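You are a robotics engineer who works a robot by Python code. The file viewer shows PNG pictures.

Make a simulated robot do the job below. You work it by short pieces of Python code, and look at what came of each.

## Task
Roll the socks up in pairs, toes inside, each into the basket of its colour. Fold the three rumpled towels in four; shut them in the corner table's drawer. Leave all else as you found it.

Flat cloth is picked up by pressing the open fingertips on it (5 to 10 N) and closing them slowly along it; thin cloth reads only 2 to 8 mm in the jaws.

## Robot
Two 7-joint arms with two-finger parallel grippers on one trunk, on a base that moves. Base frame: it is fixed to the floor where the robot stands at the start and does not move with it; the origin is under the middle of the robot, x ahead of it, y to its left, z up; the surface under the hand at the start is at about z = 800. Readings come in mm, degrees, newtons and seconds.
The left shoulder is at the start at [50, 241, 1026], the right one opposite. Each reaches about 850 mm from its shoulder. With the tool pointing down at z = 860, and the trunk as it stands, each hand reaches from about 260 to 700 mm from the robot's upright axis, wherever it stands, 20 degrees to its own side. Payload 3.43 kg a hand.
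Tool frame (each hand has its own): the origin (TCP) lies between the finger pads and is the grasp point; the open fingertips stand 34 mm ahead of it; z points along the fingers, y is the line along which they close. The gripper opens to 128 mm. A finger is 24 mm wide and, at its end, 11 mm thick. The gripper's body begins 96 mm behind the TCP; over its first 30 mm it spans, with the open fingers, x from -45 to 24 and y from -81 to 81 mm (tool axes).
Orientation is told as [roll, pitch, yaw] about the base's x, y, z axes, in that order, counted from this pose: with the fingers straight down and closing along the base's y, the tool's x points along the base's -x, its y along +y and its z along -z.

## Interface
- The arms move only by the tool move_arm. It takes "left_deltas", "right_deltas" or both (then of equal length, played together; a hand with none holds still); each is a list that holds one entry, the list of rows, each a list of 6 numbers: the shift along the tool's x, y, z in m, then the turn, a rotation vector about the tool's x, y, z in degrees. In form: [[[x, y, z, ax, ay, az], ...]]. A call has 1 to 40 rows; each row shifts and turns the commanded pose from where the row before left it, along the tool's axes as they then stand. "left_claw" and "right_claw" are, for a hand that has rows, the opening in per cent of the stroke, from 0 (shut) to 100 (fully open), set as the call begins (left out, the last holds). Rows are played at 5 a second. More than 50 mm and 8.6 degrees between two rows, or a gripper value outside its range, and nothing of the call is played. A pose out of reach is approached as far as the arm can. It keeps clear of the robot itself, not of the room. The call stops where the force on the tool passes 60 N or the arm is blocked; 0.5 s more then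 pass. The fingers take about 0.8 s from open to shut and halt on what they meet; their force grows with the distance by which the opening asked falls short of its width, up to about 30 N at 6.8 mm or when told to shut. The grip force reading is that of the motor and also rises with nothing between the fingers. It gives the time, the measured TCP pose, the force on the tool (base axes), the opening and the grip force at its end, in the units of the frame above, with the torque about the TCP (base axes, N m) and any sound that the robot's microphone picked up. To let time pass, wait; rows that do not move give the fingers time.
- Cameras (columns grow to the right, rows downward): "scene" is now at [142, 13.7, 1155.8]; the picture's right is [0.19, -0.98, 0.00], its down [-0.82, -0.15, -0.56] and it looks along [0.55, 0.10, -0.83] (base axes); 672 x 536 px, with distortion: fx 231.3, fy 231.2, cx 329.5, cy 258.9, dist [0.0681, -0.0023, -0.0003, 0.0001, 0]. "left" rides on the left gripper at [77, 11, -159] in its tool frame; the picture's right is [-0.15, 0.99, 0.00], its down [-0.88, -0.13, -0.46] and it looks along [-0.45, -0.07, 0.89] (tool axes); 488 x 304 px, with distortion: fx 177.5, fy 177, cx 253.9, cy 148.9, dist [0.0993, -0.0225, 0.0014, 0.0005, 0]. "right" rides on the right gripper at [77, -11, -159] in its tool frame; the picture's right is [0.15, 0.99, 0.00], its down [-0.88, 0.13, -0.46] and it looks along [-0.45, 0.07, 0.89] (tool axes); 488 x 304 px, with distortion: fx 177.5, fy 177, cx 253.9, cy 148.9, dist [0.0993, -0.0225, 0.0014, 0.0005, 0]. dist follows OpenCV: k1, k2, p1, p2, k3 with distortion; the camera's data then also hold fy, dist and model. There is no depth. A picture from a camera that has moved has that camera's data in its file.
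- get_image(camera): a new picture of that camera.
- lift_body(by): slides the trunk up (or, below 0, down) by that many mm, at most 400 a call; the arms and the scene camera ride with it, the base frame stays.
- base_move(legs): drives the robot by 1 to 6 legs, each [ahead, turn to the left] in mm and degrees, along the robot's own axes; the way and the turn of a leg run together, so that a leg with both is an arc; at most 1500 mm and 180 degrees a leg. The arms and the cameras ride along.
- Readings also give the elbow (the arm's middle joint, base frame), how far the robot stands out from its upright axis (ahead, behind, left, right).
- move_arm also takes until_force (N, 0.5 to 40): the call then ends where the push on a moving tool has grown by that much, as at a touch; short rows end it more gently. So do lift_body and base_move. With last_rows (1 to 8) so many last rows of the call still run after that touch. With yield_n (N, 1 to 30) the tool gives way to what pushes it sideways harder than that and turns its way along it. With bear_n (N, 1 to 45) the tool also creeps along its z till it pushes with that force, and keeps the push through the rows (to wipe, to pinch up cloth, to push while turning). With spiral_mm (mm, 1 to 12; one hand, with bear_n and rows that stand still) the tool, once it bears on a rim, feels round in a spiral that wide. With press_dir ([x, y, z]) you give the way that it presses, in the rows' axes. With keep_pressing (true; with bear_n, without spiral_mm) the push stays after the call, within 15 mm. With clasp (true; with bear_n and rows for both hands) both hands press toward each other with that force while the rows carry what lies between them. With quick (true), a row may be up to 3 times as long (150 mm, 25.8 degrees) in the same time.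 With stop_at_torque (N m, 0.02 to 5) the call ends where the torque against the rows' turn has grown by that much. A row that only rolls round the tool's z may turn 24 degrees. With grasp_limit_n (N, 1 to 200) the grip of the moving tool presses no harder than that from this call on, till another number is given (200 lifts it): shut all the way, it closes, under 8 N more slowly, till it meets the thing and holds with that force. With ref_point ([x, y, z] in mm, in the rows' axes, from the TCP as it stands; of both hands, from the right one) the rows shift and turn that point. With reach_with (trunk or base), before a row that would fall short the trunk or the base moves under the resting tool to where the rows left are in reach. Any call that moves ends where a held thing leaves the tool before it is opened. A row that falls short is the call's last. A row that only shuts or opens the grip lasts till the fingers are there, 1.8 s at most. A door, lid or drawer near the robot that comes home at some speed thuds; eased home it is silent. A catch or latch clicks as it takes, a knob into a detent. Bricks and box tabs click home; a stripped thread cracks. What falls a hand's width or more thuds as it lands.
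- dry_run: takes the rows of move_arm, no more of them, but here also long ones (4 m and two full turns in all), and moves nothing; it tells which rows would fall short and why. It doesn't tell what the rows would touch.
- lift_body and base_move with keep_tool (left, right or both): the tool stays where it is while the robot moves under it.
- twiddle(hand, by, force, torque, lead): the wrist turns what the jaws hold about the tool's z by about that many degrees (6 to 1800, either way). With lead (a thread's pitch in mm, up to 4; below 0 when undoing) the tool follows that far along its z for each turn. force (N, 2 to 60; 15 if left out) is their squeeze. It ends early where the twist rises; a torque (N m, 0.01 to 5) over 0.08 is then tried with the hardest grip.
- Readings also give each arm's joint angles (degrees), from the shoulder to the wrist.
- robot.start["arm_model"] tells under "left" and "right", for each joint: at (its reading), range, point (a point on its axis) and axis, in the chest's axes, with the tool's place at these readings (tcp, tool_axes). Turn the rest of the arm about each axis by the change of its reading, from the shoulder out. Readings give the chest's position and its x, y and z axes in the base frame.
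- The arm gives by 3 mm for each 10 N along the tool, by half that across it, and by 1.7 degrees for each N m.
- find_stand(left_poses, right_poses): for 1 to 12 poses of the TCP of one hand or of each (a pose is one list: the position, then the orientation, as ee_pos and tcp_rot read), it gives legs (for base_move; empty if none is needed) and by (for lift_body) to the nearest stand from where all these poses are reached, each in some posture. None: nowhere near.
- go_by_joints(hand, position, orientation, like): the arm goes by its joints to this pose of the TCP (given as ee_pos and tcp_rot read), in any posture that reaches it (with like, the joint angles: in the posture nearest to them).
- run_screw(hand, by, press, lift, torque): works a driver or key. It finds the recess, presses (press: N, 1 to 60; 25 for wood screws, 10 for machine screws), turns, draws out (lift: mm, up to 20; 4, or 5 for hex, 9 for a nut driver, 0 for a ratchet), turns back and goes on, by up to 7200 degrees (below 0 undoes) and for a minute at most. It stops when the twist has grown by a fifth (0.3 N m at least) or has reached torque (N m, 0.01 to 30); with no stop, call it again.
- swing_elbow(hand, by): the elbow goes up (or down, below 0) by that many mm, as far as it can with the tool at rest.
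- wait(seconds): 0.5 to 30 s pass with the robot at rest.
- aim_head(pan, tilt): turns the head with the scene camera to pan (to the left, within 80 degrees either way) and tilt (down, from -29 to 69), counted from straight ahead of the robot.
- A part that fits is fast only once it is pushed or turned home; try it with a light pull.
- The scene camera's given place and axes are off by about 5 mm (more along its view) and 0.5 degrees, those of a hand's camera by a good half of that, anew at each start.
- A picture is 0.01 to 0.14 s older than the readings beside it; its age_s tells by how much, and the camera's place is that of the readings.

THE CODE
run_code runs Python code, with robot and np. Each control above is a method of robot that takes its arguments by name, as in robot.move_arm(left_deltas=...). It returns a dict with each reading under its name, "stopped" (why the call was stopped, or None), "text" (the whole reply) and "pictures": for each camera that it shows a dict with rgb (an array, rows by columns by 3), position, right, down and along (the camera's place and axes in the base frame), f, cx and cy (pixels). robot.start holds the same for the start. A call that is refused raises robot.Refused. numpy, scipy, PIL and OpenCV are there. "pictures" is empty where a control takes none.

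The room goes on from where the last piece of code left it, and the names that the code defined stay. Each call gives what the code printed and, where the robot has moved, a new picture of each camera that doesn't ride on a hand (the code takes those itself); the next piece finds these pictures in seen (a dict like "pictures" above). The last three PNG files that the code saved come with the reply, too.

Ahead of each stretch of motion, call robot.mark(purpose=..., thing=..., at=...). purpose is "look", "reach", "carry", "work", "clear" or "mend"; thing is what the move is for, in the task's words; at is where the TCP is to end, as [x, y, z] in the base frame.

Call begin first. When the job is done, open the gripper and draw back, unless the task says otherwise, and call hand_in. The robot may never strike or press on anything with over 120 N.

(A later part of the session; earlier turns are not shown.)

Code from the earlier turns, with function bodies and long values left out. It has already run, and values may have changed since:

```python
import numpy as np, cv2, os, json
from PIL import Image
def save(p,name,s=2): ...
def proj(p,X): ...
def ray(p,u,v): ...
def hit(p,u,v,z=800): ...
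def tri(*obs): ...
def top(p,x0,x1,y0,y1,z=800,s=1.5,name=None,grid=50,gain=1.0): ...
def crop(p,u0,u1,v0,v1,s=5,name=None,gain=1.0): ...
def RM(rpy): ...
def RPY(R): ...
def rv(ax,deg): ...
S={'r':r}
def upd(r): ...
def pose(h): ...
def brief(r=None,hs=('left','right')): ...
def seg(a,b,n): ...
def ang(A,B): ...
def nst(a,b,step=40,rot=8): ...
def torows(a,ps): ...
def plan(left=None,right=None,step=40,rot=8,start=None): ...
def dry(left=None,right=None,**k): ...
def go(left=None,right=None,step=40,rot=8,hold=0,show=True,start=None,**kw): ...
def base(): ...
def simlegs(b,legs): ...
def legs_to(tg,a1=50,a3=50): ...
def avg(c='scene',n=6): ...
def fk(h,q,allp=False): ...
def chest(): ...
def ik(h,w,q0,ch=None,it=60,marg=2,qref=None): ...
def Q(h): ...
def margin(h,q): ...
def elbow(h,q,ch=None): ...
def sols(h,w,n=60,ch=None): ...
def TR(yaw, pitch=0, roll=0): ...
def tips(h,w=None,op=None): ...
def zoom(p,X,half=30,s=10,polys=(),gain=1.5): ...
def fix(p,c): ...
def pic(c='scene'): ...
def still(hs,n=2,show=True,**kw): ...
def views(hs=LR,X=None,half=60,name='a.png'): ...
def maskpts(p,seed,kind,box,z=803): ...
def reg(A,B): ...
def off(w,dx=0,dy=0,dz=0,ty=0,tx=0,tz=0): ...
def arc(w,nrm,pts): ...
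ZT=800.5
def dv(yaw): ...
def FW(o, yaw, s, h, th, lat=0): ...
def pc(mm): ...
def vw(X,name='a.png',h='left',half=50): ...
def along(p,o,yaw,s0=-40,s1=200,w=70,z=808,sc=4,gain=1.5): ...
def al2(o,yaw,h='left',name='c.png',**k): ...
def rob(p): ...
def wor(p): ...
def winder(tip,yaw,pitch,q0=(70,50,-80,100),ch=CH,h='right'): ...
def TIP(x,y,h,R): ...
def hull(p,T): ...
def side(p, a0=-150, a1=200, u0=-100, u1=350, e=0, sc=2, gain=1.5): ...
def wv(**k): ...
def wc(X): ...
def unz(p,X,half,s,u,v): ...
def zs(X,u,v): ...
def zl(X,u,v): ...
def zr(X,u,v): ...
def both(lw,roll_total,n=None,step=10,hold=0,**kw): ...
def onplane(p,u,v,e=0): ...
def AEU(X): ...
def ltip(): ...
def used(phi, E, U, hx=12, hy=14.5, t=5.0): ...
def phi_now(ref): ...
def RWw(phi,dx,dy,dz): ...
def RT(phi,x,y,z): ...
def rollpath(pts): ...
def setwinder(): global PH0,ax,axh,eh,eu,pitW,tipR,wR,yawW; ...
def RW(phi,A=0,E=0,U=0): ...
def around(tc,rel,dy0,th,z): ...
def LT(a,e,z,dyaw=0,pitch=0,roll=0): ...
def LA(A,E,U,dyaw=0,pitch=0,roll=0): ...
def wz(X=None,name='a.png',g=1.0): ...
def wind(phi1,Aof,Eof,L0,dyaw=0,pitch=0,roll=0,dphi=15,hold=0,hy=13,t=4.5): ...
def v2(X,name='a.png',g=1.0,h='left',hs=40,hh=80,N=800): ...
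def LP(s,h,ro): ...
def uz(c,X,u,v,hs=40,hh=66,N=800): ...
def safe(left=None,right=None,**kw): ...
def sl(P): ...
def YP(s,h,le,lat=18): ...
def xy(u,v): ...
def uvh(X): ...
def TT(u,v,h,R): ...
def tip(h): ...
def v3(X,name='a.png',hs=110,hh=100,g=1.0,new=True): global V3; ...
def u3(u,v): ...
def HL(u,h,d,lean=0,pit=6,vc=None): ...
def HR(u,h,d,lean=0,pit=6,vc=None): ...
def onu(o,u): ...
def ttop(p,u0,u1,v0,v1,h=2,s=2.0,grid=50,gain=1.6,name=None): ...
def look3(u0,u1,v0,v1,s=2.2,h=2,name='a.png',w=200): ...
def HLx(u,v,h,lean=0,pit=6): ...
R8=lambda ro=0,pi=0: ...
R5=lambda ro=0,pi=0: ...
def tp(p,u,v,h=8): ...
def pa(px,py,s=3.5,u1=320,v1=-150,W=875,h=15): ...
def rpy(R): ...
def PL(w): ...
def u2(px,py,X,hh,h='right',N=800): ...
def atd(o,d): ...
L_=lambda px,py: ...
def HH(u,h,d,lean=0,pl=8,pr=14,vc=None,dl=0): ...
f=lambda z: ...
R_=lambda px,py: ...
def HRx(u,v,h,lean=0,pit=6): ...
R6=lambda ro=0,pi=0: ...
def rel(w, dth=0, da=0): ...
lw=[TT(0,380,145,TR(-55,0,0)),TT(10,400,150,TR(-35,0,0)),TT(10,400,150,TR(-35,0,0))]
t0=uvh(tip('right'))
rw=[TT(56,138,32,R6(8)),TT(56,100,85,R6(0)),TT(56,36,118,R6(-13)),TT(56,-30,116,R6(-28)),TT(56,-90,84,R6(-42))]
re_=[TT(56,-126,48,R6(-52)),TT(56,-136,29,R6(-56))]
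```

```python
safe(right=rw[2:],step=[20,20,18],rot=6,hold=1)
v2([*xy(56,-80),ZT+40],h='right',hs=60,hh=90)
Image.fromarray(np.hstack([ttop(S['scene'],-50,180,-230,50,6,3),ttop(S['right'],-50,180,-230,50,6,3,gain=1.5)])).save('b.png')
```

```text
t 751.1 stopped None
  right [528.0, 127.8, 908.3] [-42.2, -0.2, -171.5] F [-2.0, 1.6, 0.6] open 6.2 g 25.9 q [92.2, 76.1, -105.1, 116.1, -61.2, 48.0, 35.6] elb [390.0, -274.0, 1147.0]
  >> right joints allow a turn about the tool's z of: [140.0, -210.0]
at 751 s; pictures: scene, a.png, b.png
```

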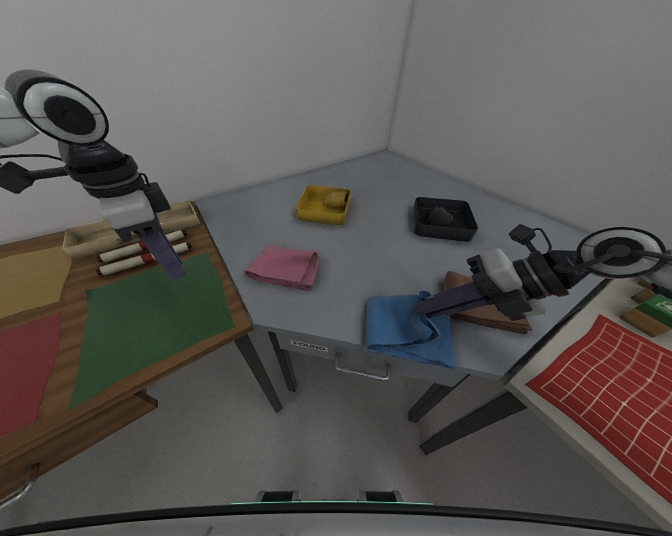

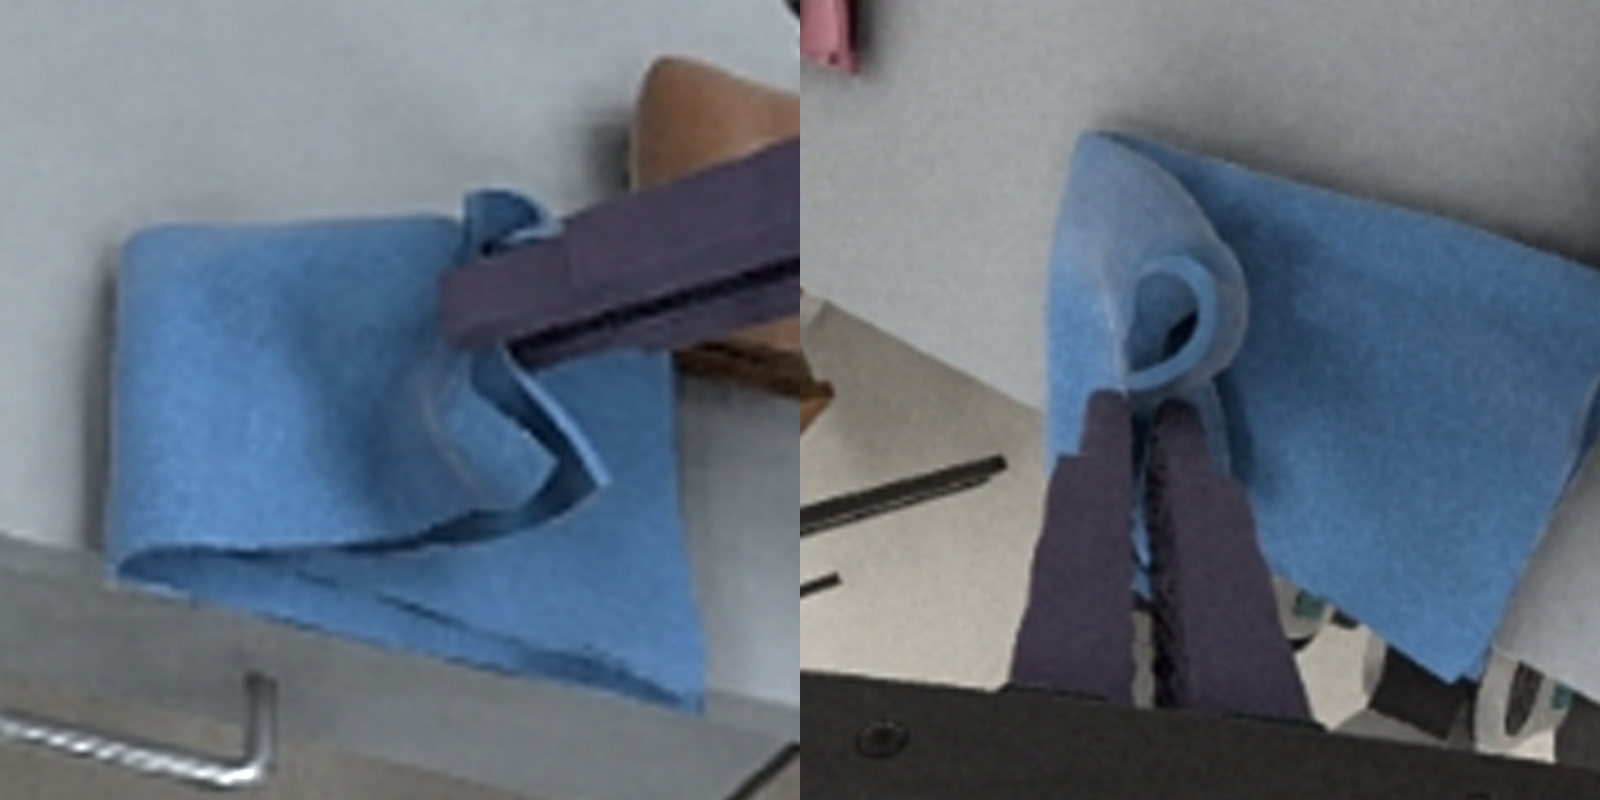

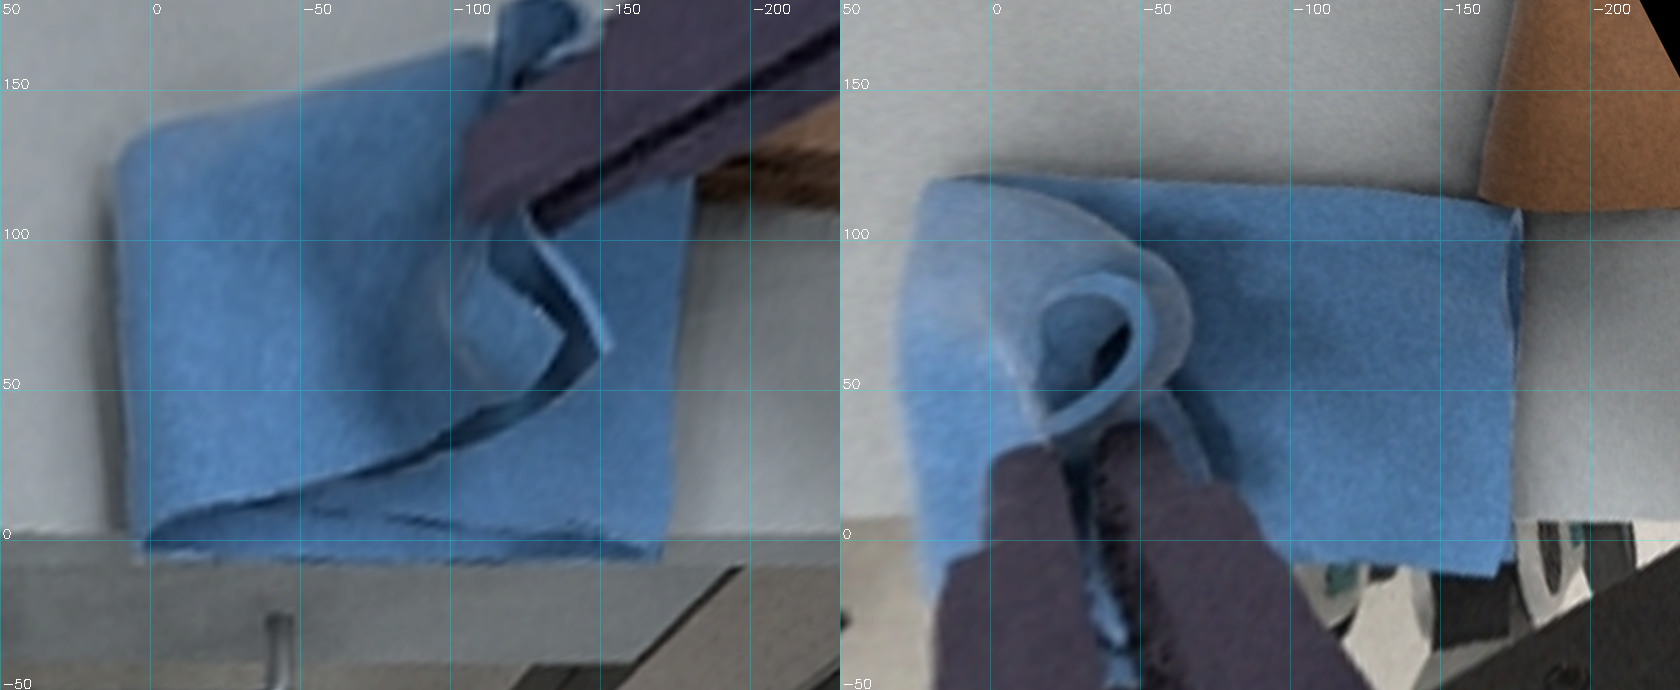

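```python
safe(right=[TT(55,-130,52,R6(-52)),TT(55,-146,31,R6(-56))],step=[14,10],rot=5,hold=1)
v2([*xy(56,-130),ZT+25],h='right',hs=45,hh=80)
Image.fromarray(np.hstack([ttop(S['scene'],-50,180,-230,50,14,3),ttop(S['right'],-50,180,-230,50,14,3,gain=1.5)])).save('b.png')
```

```text
t 752.9 stopped None
  right [533.8, 67.5, 850.8] [-55.7, 0.1, -171.8] F [-2.9, 2.3, 2.0] open 6.2 g 25.9 q [75.7, 82.3, -105.5, 103.8, -31.5, 46.0, -8.0] elb [359.0, -295.0, 1128.0]
  >> right joints allow a turn about the tool's z of: [190.0, -160.0]
at 753 s; pictures: scene, a.png, b.png
```

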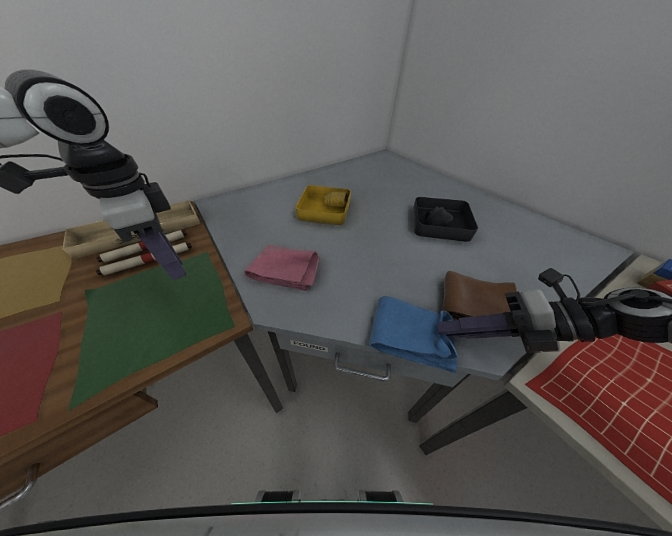

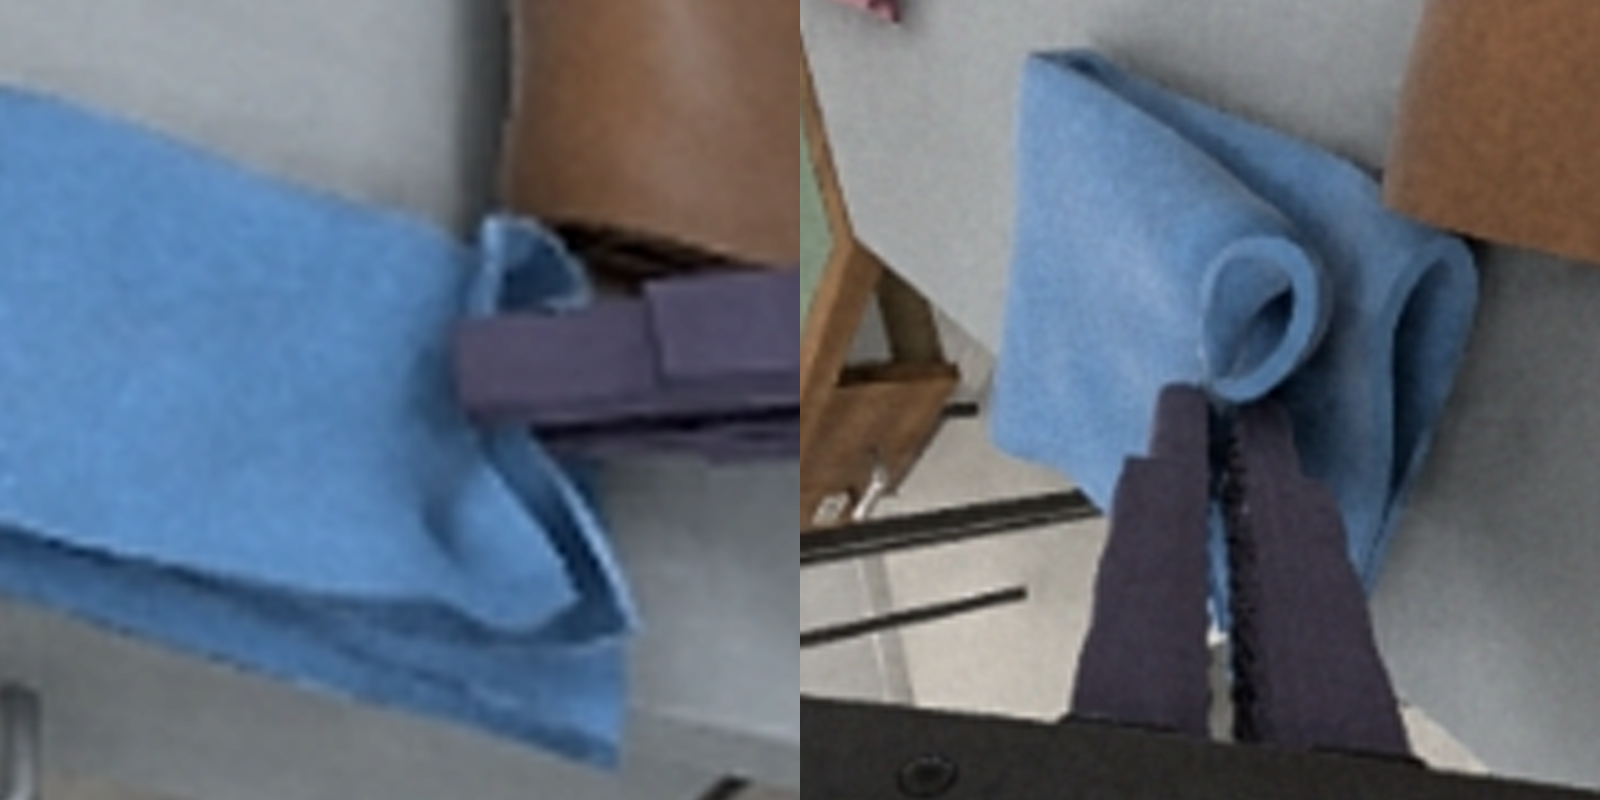

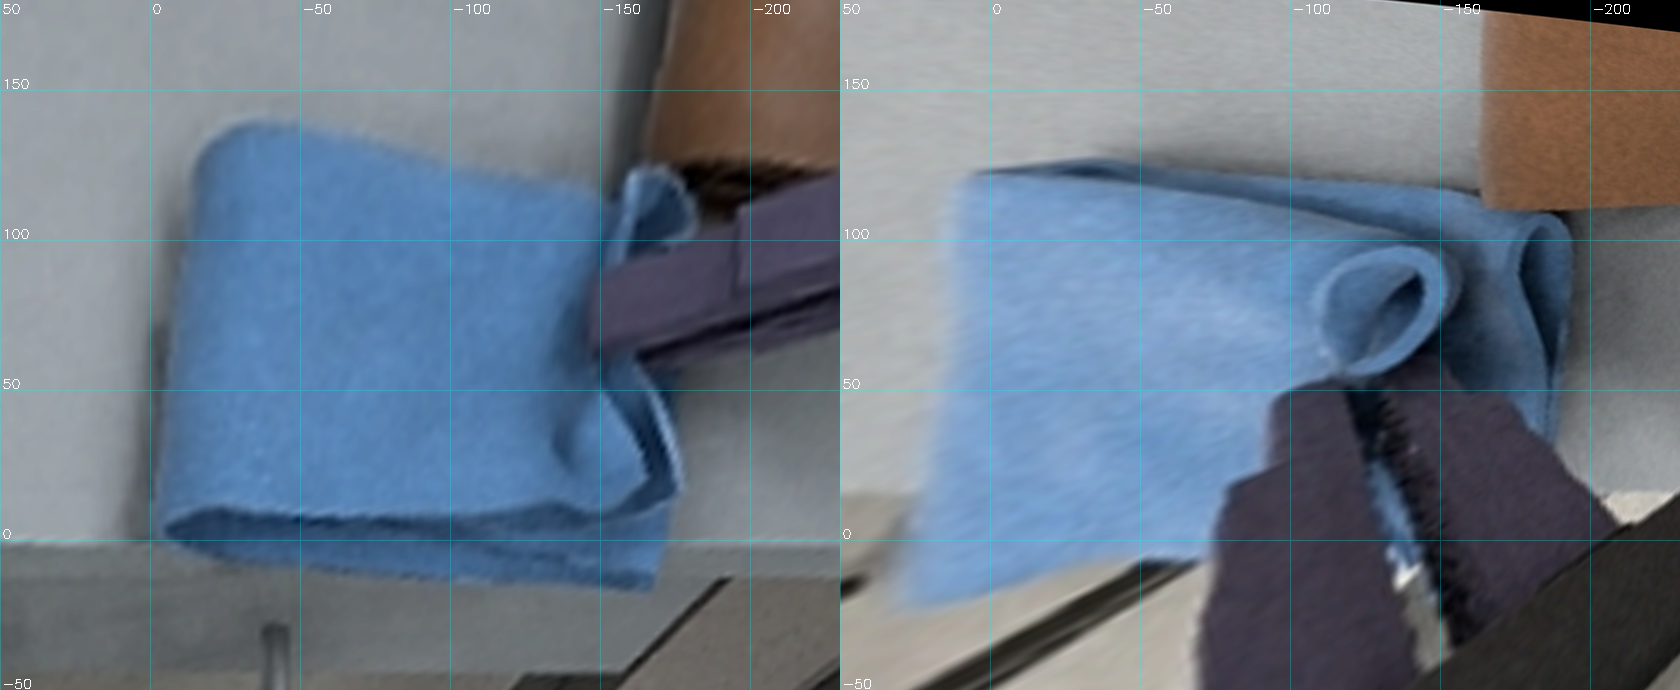

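```python
robot.mark(purpose='clear',thing='blue towel, folded in four',at=TT(30,-205,105,R6(-30))[0].round().tolist())
go(right=[TT(54,-148,33,R6(-56))],right_claw=pc(30),grasp_limit_n=200,hold=2,show=False)
safe(right=[TT(53,-170,36,R6(-56)),TT(50,-194,46,R6(-52)),TT(25,-200,105,R6(-28))],step=[9,12,22],rot=8)
for cc in('scene','right'): S[cc]=avg(cc,4)
Image.fromarray(np.hstack([ttop(S['scene'],-50,180,-230,50,10,3),ttop(S['right'],-50,180,-230,50,10,3,gain=1.5)])).save('b.png')
```

```text
t 756.1 stopped None
  right [510.9, 21.4, 936.1] [-28.2, 0.1, -171.9] F [-0.6, 1.6, -0.2] open 30.1 g 0.1 q [88.2, 90.1, -89.0, 122.0, -69.2, 70.2, 39.8] elb [325.0, -313.0, 1148.0]
  >> right joints allow a turn about the tool's z of: [130.0, -210.0]
at 756 s; pictures: scene, b.png
```

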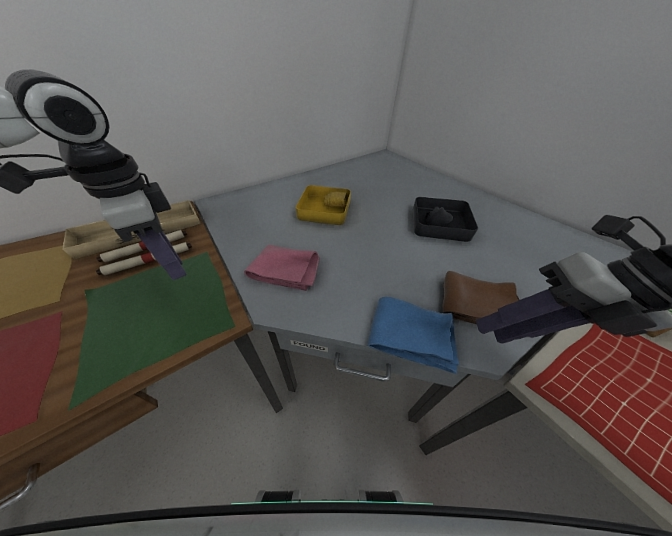

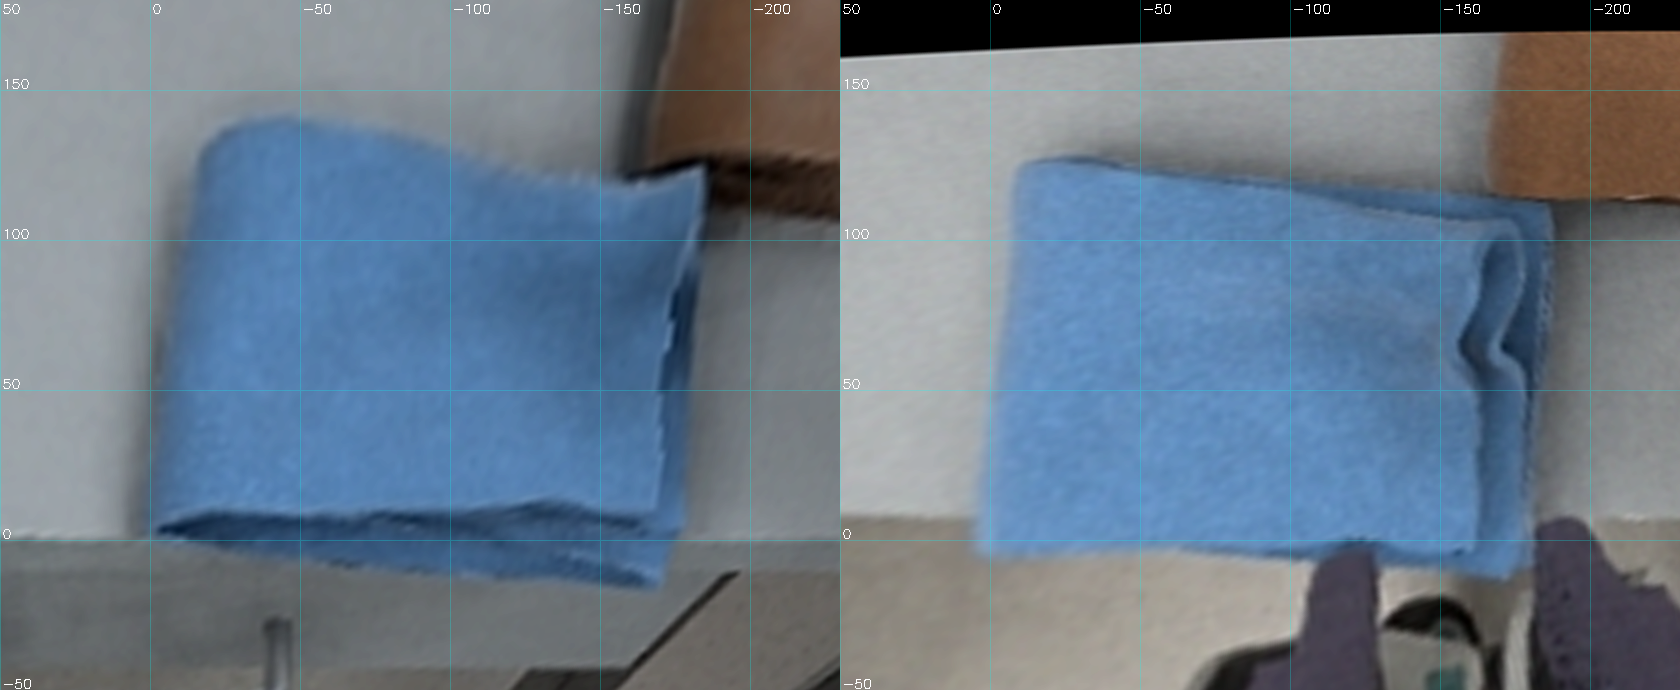

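```python
for cc in('scene','left','right'): S[cc]=avg(cc,6)
Hc=np.r_[xy(-21,0),ZT-98]
v3(Hc,hs=60,hh=70,new=False)
b=base(); hd=np.radians(b[2]); fw=np.array([np.cos(hd),np.sin(hd)]); lf=np.array([-fw[1],fw[0]])
for h,lat,lean in(('left',30,0),('left',30,30),('left',30,15)):
    for d in(340,300,260,220,180):
        R=TR(b[2]-90,0,lean); w0=TIP(*(b[:2]+420*fw+lat*lf),-60,R); w=(np.r_[b[:2]+d*fw+lat*lf,ZT-98],R)
        t=robot.dry_run(**plan(**{h:[w0,w]},step=120,rot=25))['text']
        print(h,lean,d,t[:150])
```

```text
left 0 340 every row is in reach
left 0 300 every row is in reach
left 0 260 every row is in reach
left 0 220 every row is in reach
left 0 180 every row is in reach
left 30 340 every row is in reach
left 30 300 every row is in reach
left 30 260 left hand would fall short: row 5 (row 5: the arm would meet the robot's body; short by 36.0 mm and 0.0 degrees; no clear posture reaches the last pos
left 30 220 left hand would fall short: row 5 (row 5: the arm would meet the robot's body; short by 78.0 mm and 0.0 degrees; no clear posture reaches the last pos
left 30 180 left hand would fall short: row 5 (row 5: the arm would meet the robot's body; short by 118.0 mm and 0.0 degrees; no clear posture reaches the last po
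left 15 340 every row is in reach
left 15 300 every row is in reach
left 15 260 every row is in reach
left 15 220 left hand would fall short: row 5 (row 5: the arm would meet the robot's body; short by 17.0 mm and 0.0 degrees; no clear posture reaches the last pos
left 15 180 left hand would fall short: row 6 (row 6: the arm would meet the robot's body; short by 58.0 mm and 0.0 degrees; no clear posture reaches the last pos
at 756 s; pictures: scene, a.png
```

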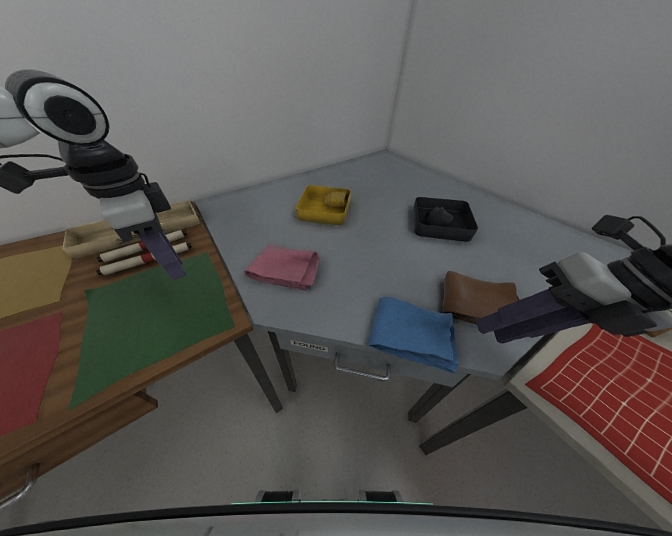

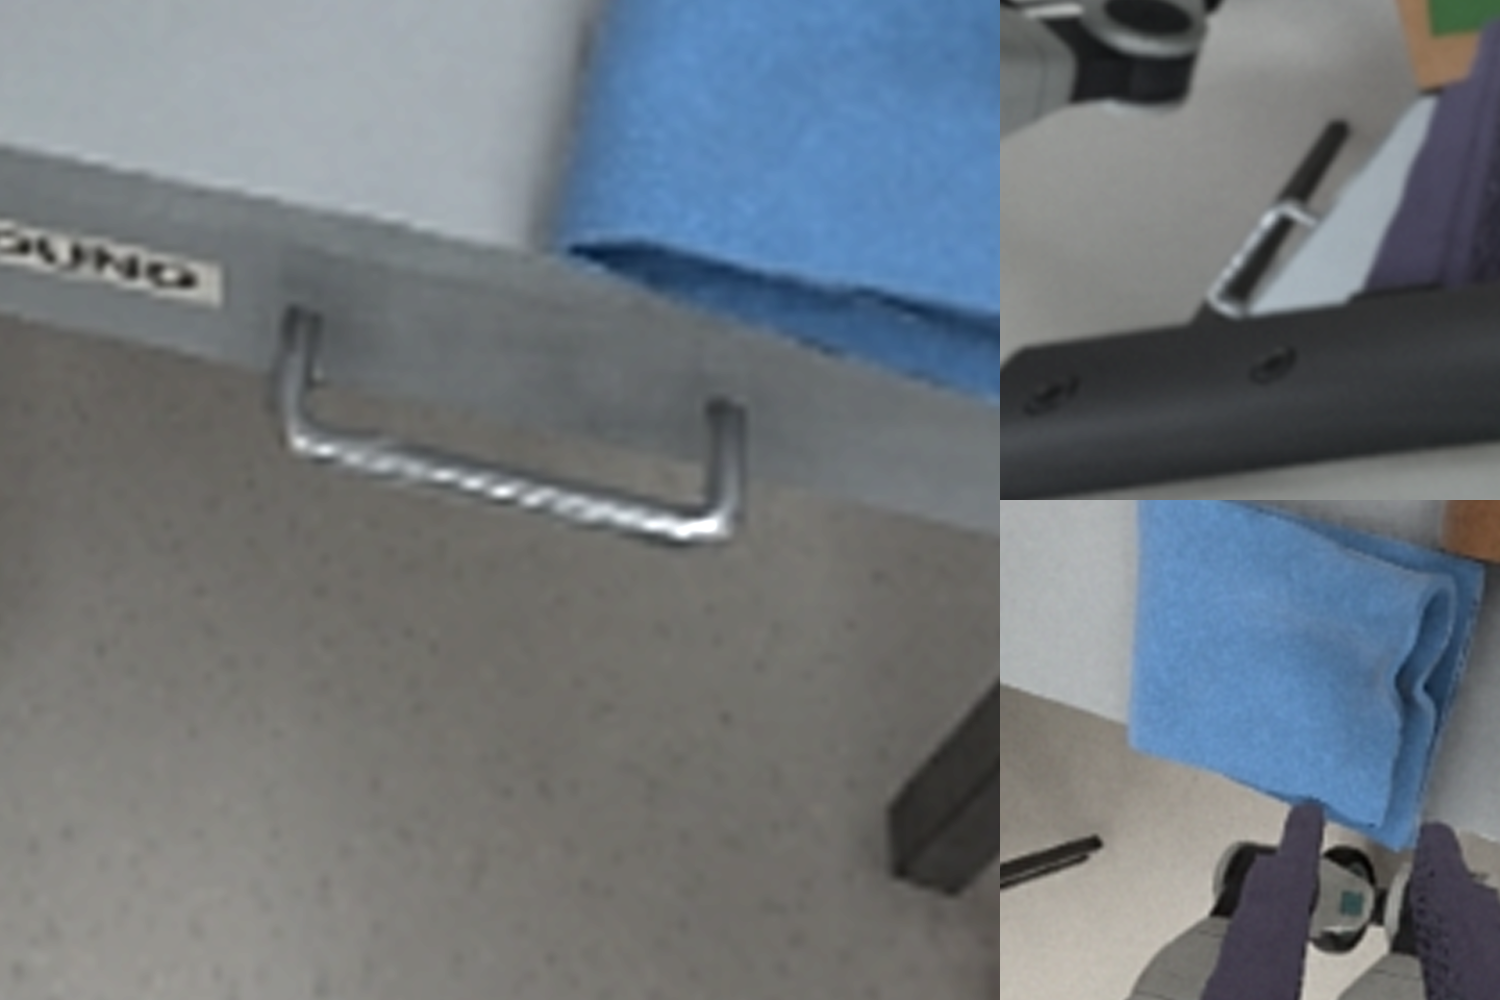

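```python
for nm,o in {'HL':[(295,440),(1275,212)],'HR':[(725,530),(1218,303)]}.items():
    a,e=tri(*[u3(*x) for x in o]); print(nm,uvh(a),e)
robot.mark(purpose='reach',thing='pink towel, its spine',at=TT(190,333,8,R8(-12))[0].round().tolist())
upd(robot.base_move(legs=[[0,-11.8]])); print(uvh([*base()[:2],0]),base()[2],uvh(tip('left')),uvh(tip('right')))
if safe(left=[TT(150,335,95,TR(-10,0,-5)),TT(188,335,58,R8(-11))],step=[25,18],rot=8,left_claw=pc(50),grasp_limit_n=26):
    for cc in('scene','left'): S[cc]=avg(cc,4)
    Image.fromarray(np.hstack([ttop(S['left'],90,300,130,400,10,3.3,grid=25,gain=1.4),ttop(S['scene'],90,300,130,400,10,3.3,grid=25)])).save('a.png')
```

```text
HL [-23.7  62.4 -83.8] [1.2, 1.2]
HR [-17.5 -59.2 -89. ] [0.8, 0.8]
[-387.2    4.3 -800.5] 8.0 [ 83.1 309.7 149.4] [ -26.4 -280.9  105.4]
t 759.5 stopped None
  left [592.6, 596.5, 891.8] [-11.1, -0.1, 8.4] F [-1.5, 0.1, 1.7] open 49.6 g 0.0 q [99.5, 44.0, -113.7, 62.3, 115.2, -75.4, 13.3] elb [291.0, 660.0, 1179.0]
  >> left joints allow a turn about the tool's z of: [180.0, -160.0]
at 759 s; pictures: scene, a.png
```

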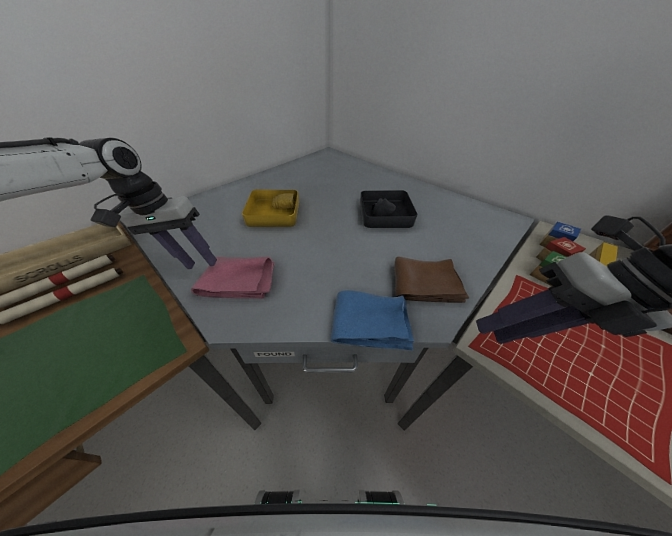

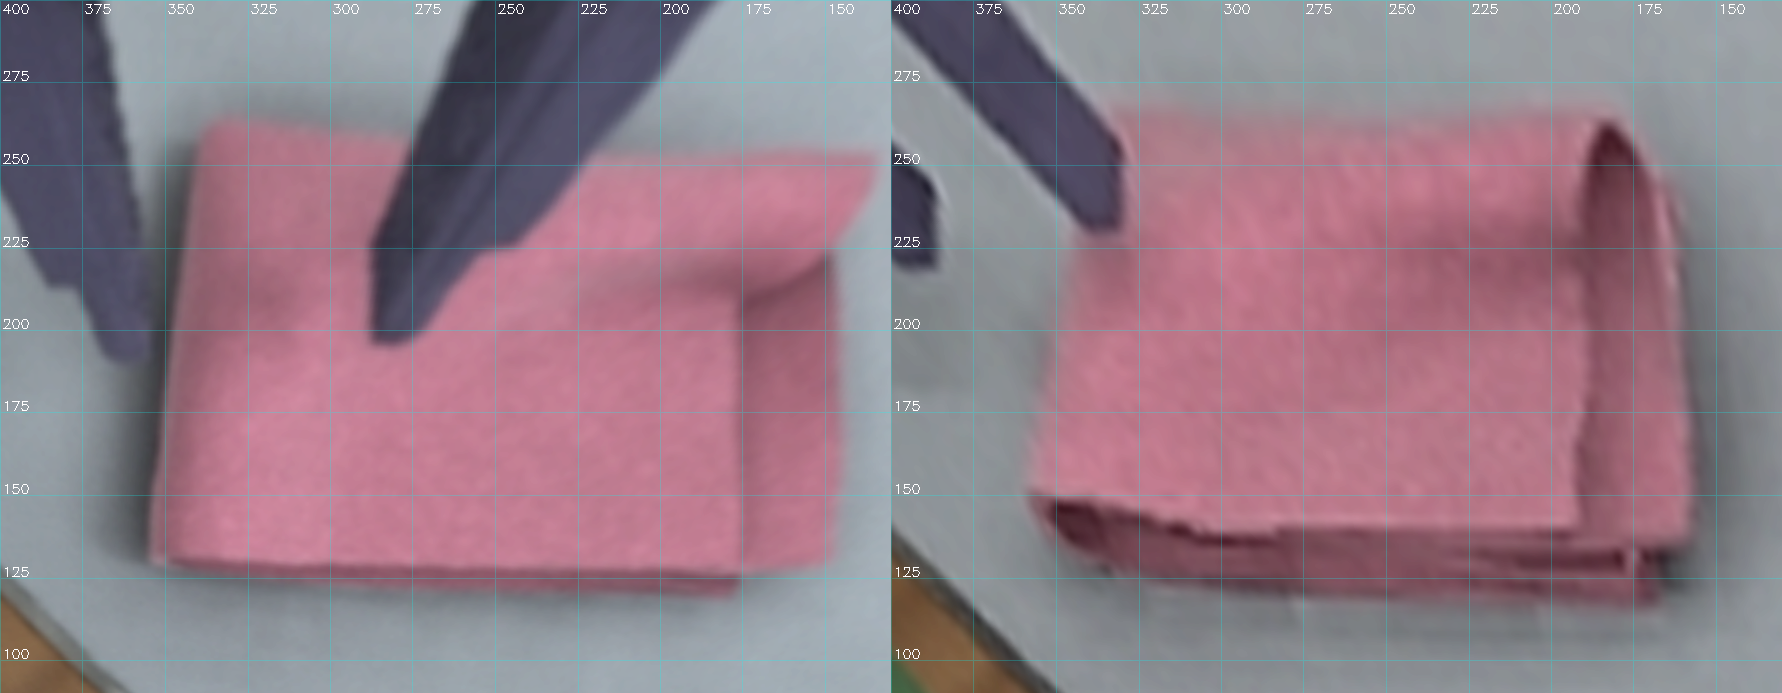

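```python
RK=lambda ro=0,pi=0,yw=1: TR(yw,pi,ro)
go(left=[TT(192,331,32,RK(-12)),TT(192,331,12,RK(-12))],step=[15,10],left_claw=pc(52),show=False)
still(['left'],4,bear_n=8)
print(uvh(tip('left')))
v2(tip('left'),h='left',hs=30,hh=60)
```

```text
t 761.7 stopped None
  left [597.6, 592.9, 841.6] [-12.0, 0.1, 1.0] F [-0.3, -0.4, 4.4] open 52.7 g 0.1 q [92.7, 40.2, -113.5, 55.5, 117.0, -72.8, 2.1] elb [308.0, 647.0, 1153.0]
  >> left joints allow a turn about the tool's z of: [170.0, -180.0]
[191.7 329.9   7.8]
at 762 s; pictures: scene, a.png
```

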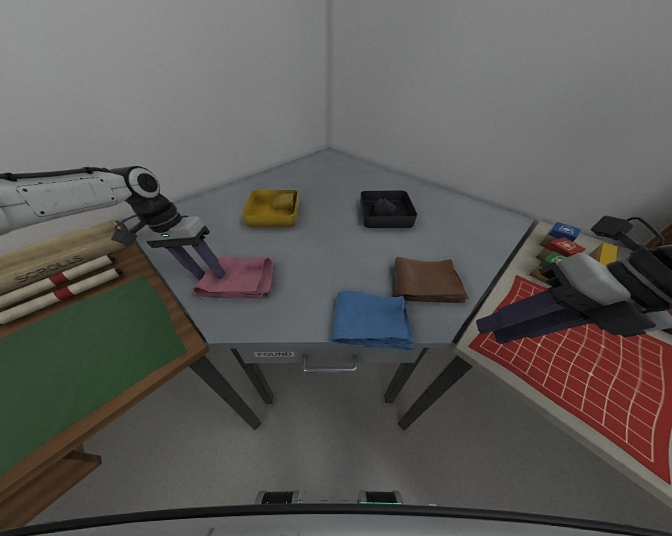

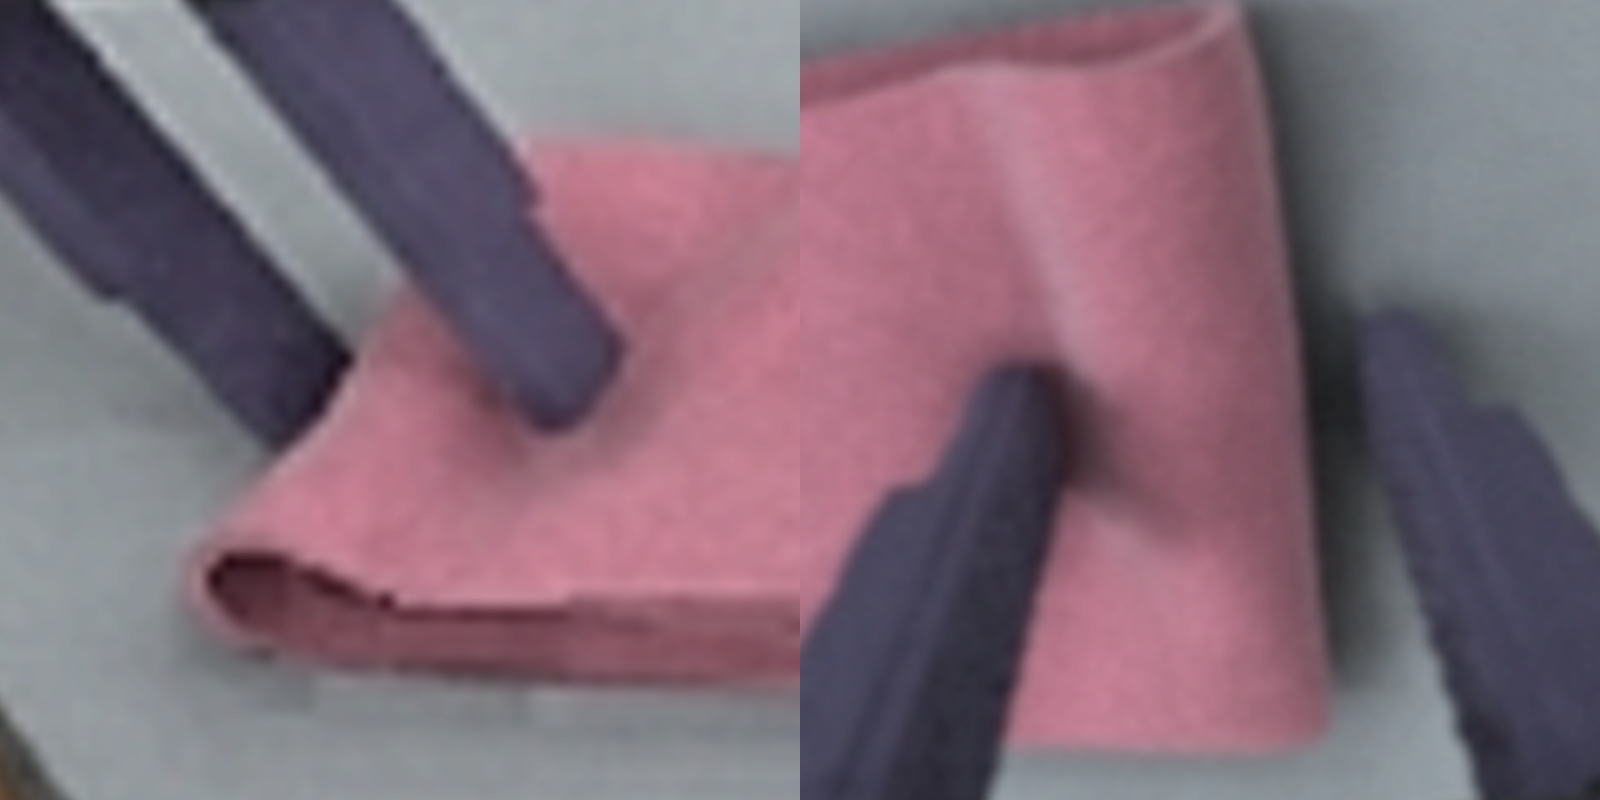

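```python
t0=uvh(tip('left'))
go(left=[TT(t0[0]-1.5,t0[1]-12,8.5,RK(-19))],step=2.05,left_claw=0,hold=4)
print(uvh(tip('left')))
v2(tip('left'),h='left',hs=30,hh=60)
```

```text
t 763.4 stopped None
  left [597.9, 584.8, 844.0] [-19.1, -0.3, 0.8] F [-1.7, 1.5, 11.5] open 12.4 g 20.2 q [89.7, 40.9, -109.3, 51.6, 122.1, -74.7, -3.4] elb [305.9, 649.0, 1141.0]
  >> left joints allow a turn about the tool's z of: [170.0, -180.0]
[190.5 317.8  11.4]
at 763 s; pictures: scene, a.png
```

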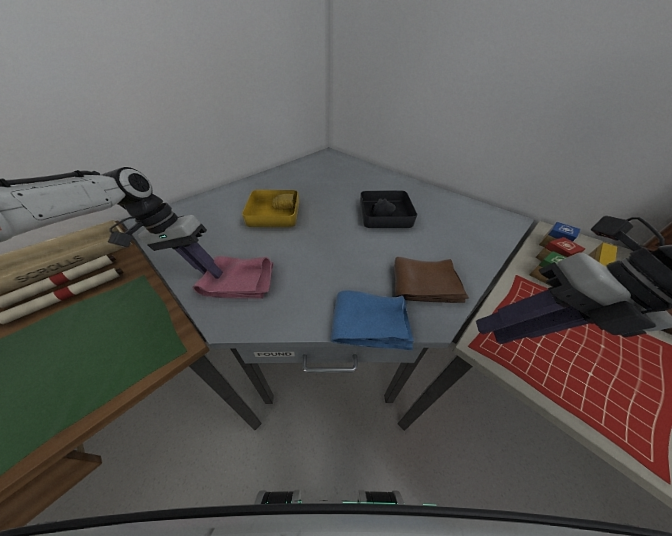

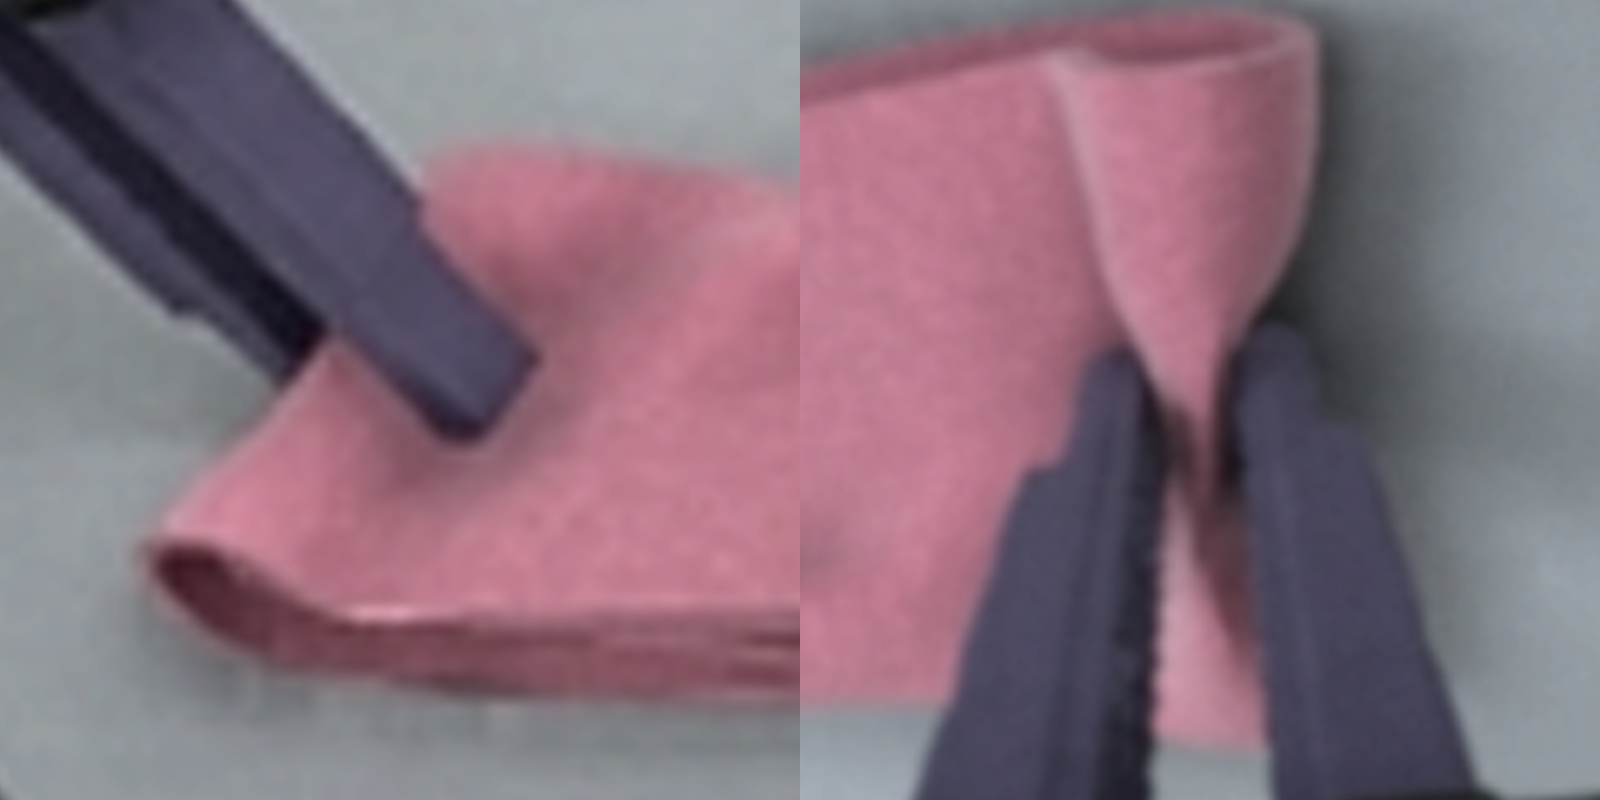

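```python
lw=[TT(190,316,45,RK(-16)),TT(185,303,125,RK(-8,0,4)),TT(170,288,215,RK(0,0,8.2))]
robot.mark(purpose='carry',thing='pink towel to the drawer',at=TT(95,288,215,R8())[0].round().tolist())
safe(left=lw,step=[12,18,20],hold=1)
v3(tip('left')-[0,0,80],hs=55,hh=80)
```

```text
t 766.5 stopped None
  left [582.8, 540.6, 1045.3] [0.2, 0.3, 8.3] F [0.5, -0.5, -0.1] open 9.3 g 21.5 q [118.2, 36.0, -114.7, 68.8, 113.5, -92.0, 28.5] elb [296.0, 626.0, 1265.0]
  >> left joints allow a turn about the tool's z of: [200.0, -150.0]
at 767 s; pictures: scene, a.png
```

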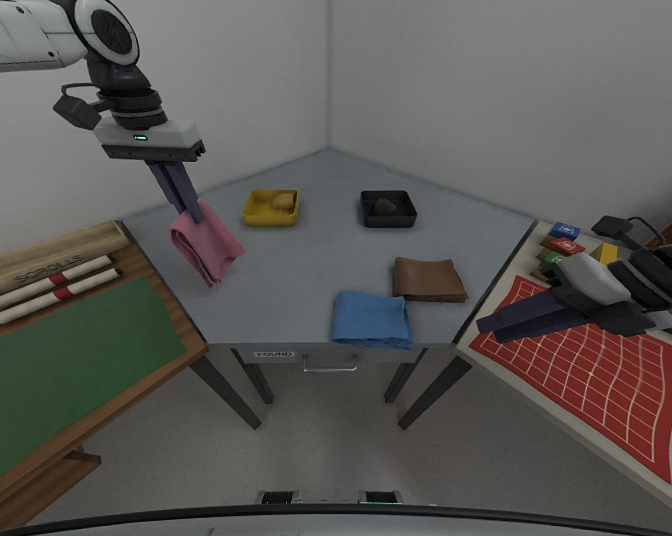

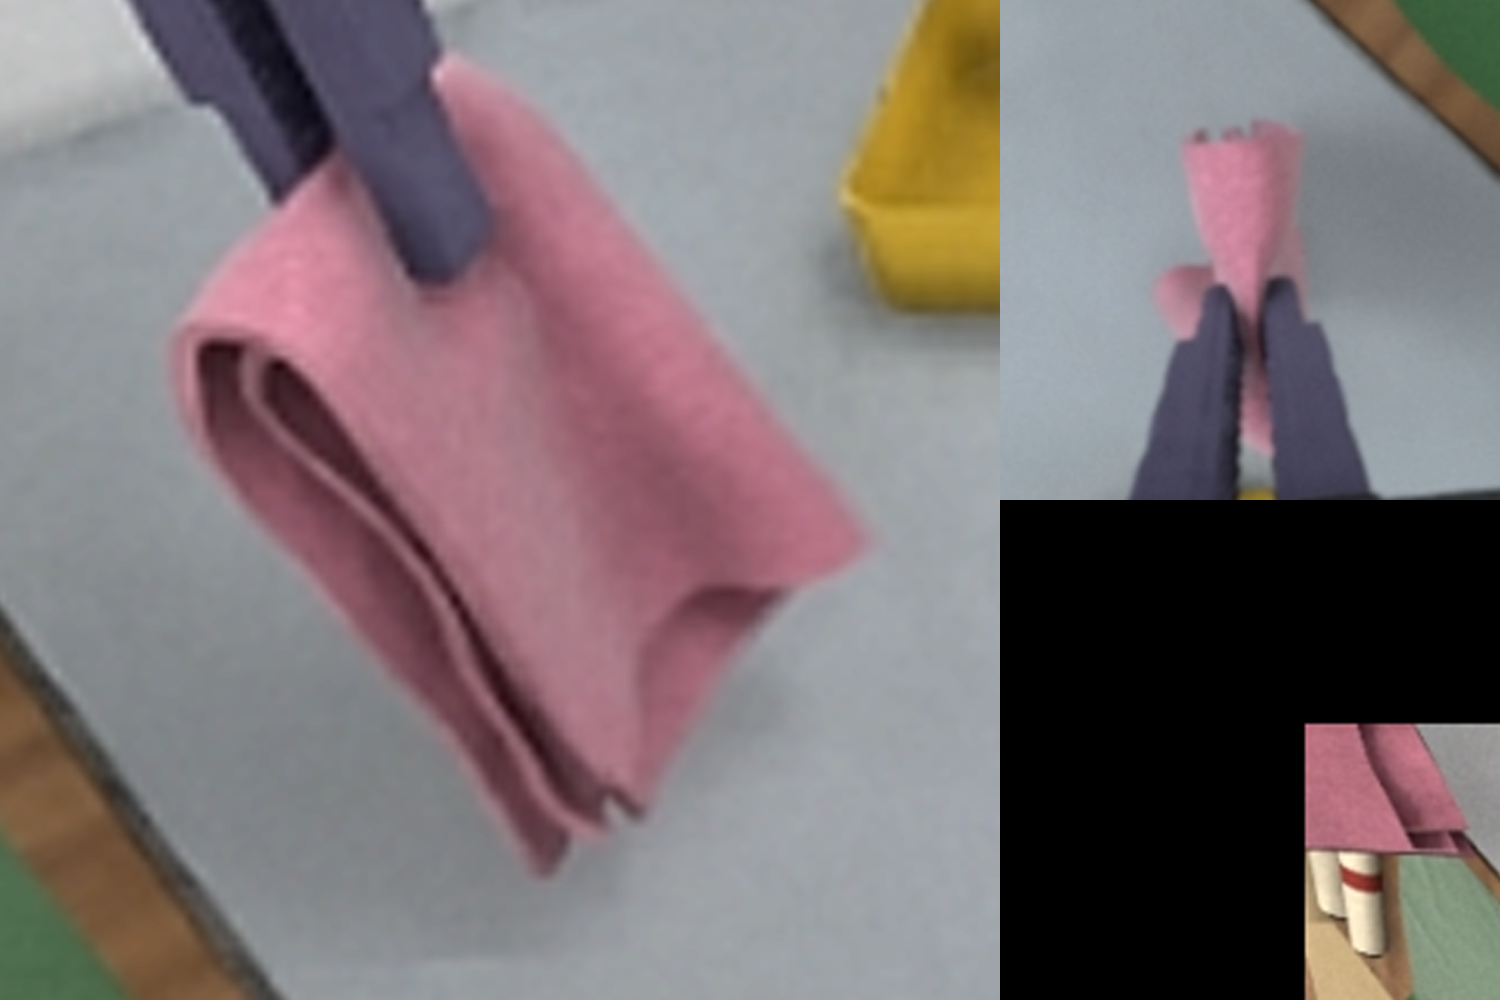

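```python
robot.mark(purpose='reach',thing='drawer handle',at=list(np.r_[xy(-31,12),ZT-72].round()))
upd(robot.base_move(legs=[[-80,0]])); print(uvh([*base()[:2],0]),base()[2],uvh(tip('left')),uvh(tip('right')),S['r']['left_opening'])
RD=lambda ln: TR(-81.8,0,ln)
def HB(u,v,h,ln,back=0,deep=15):
    R=RD(ln); return (np.r_[xy(u,v),ZT+h]+(deep-34-back)*R[:,2],R)
w1=HB(-21,10,-88,32,75)
if safe(right=[TT(-90,-120,60,TR(-125,0,0)),w1],step=28,rot=8,right_claw=pc(34),grasp_limit_n=200):
    v3(np.r_[xy(-21,5),ZT-88],hs=50,hh=70); print(S['r']['left_opening'])
```

```text
[-466.     1.  -800.5] 7.9 [ 90.  288.4 211. ] [-105.3 -280.4  105.4] 9.3
t 772.7 stopped None
  right [383.1, 232.3, 792.3] [32.0, 0.0, -81.5] F [0.0, -0.3, 1.6] open 34.1 g 0.1 q [84.5, 6.3, -116.4, 114.1, -136.7, 82.4, 29.9] elb [383.0, -34.0, 1110.0]
  >> right joints allow a turn about the tool's z of: [170.0, -140.0]
9.3
at 773 s; pictures: scene, a.png
```

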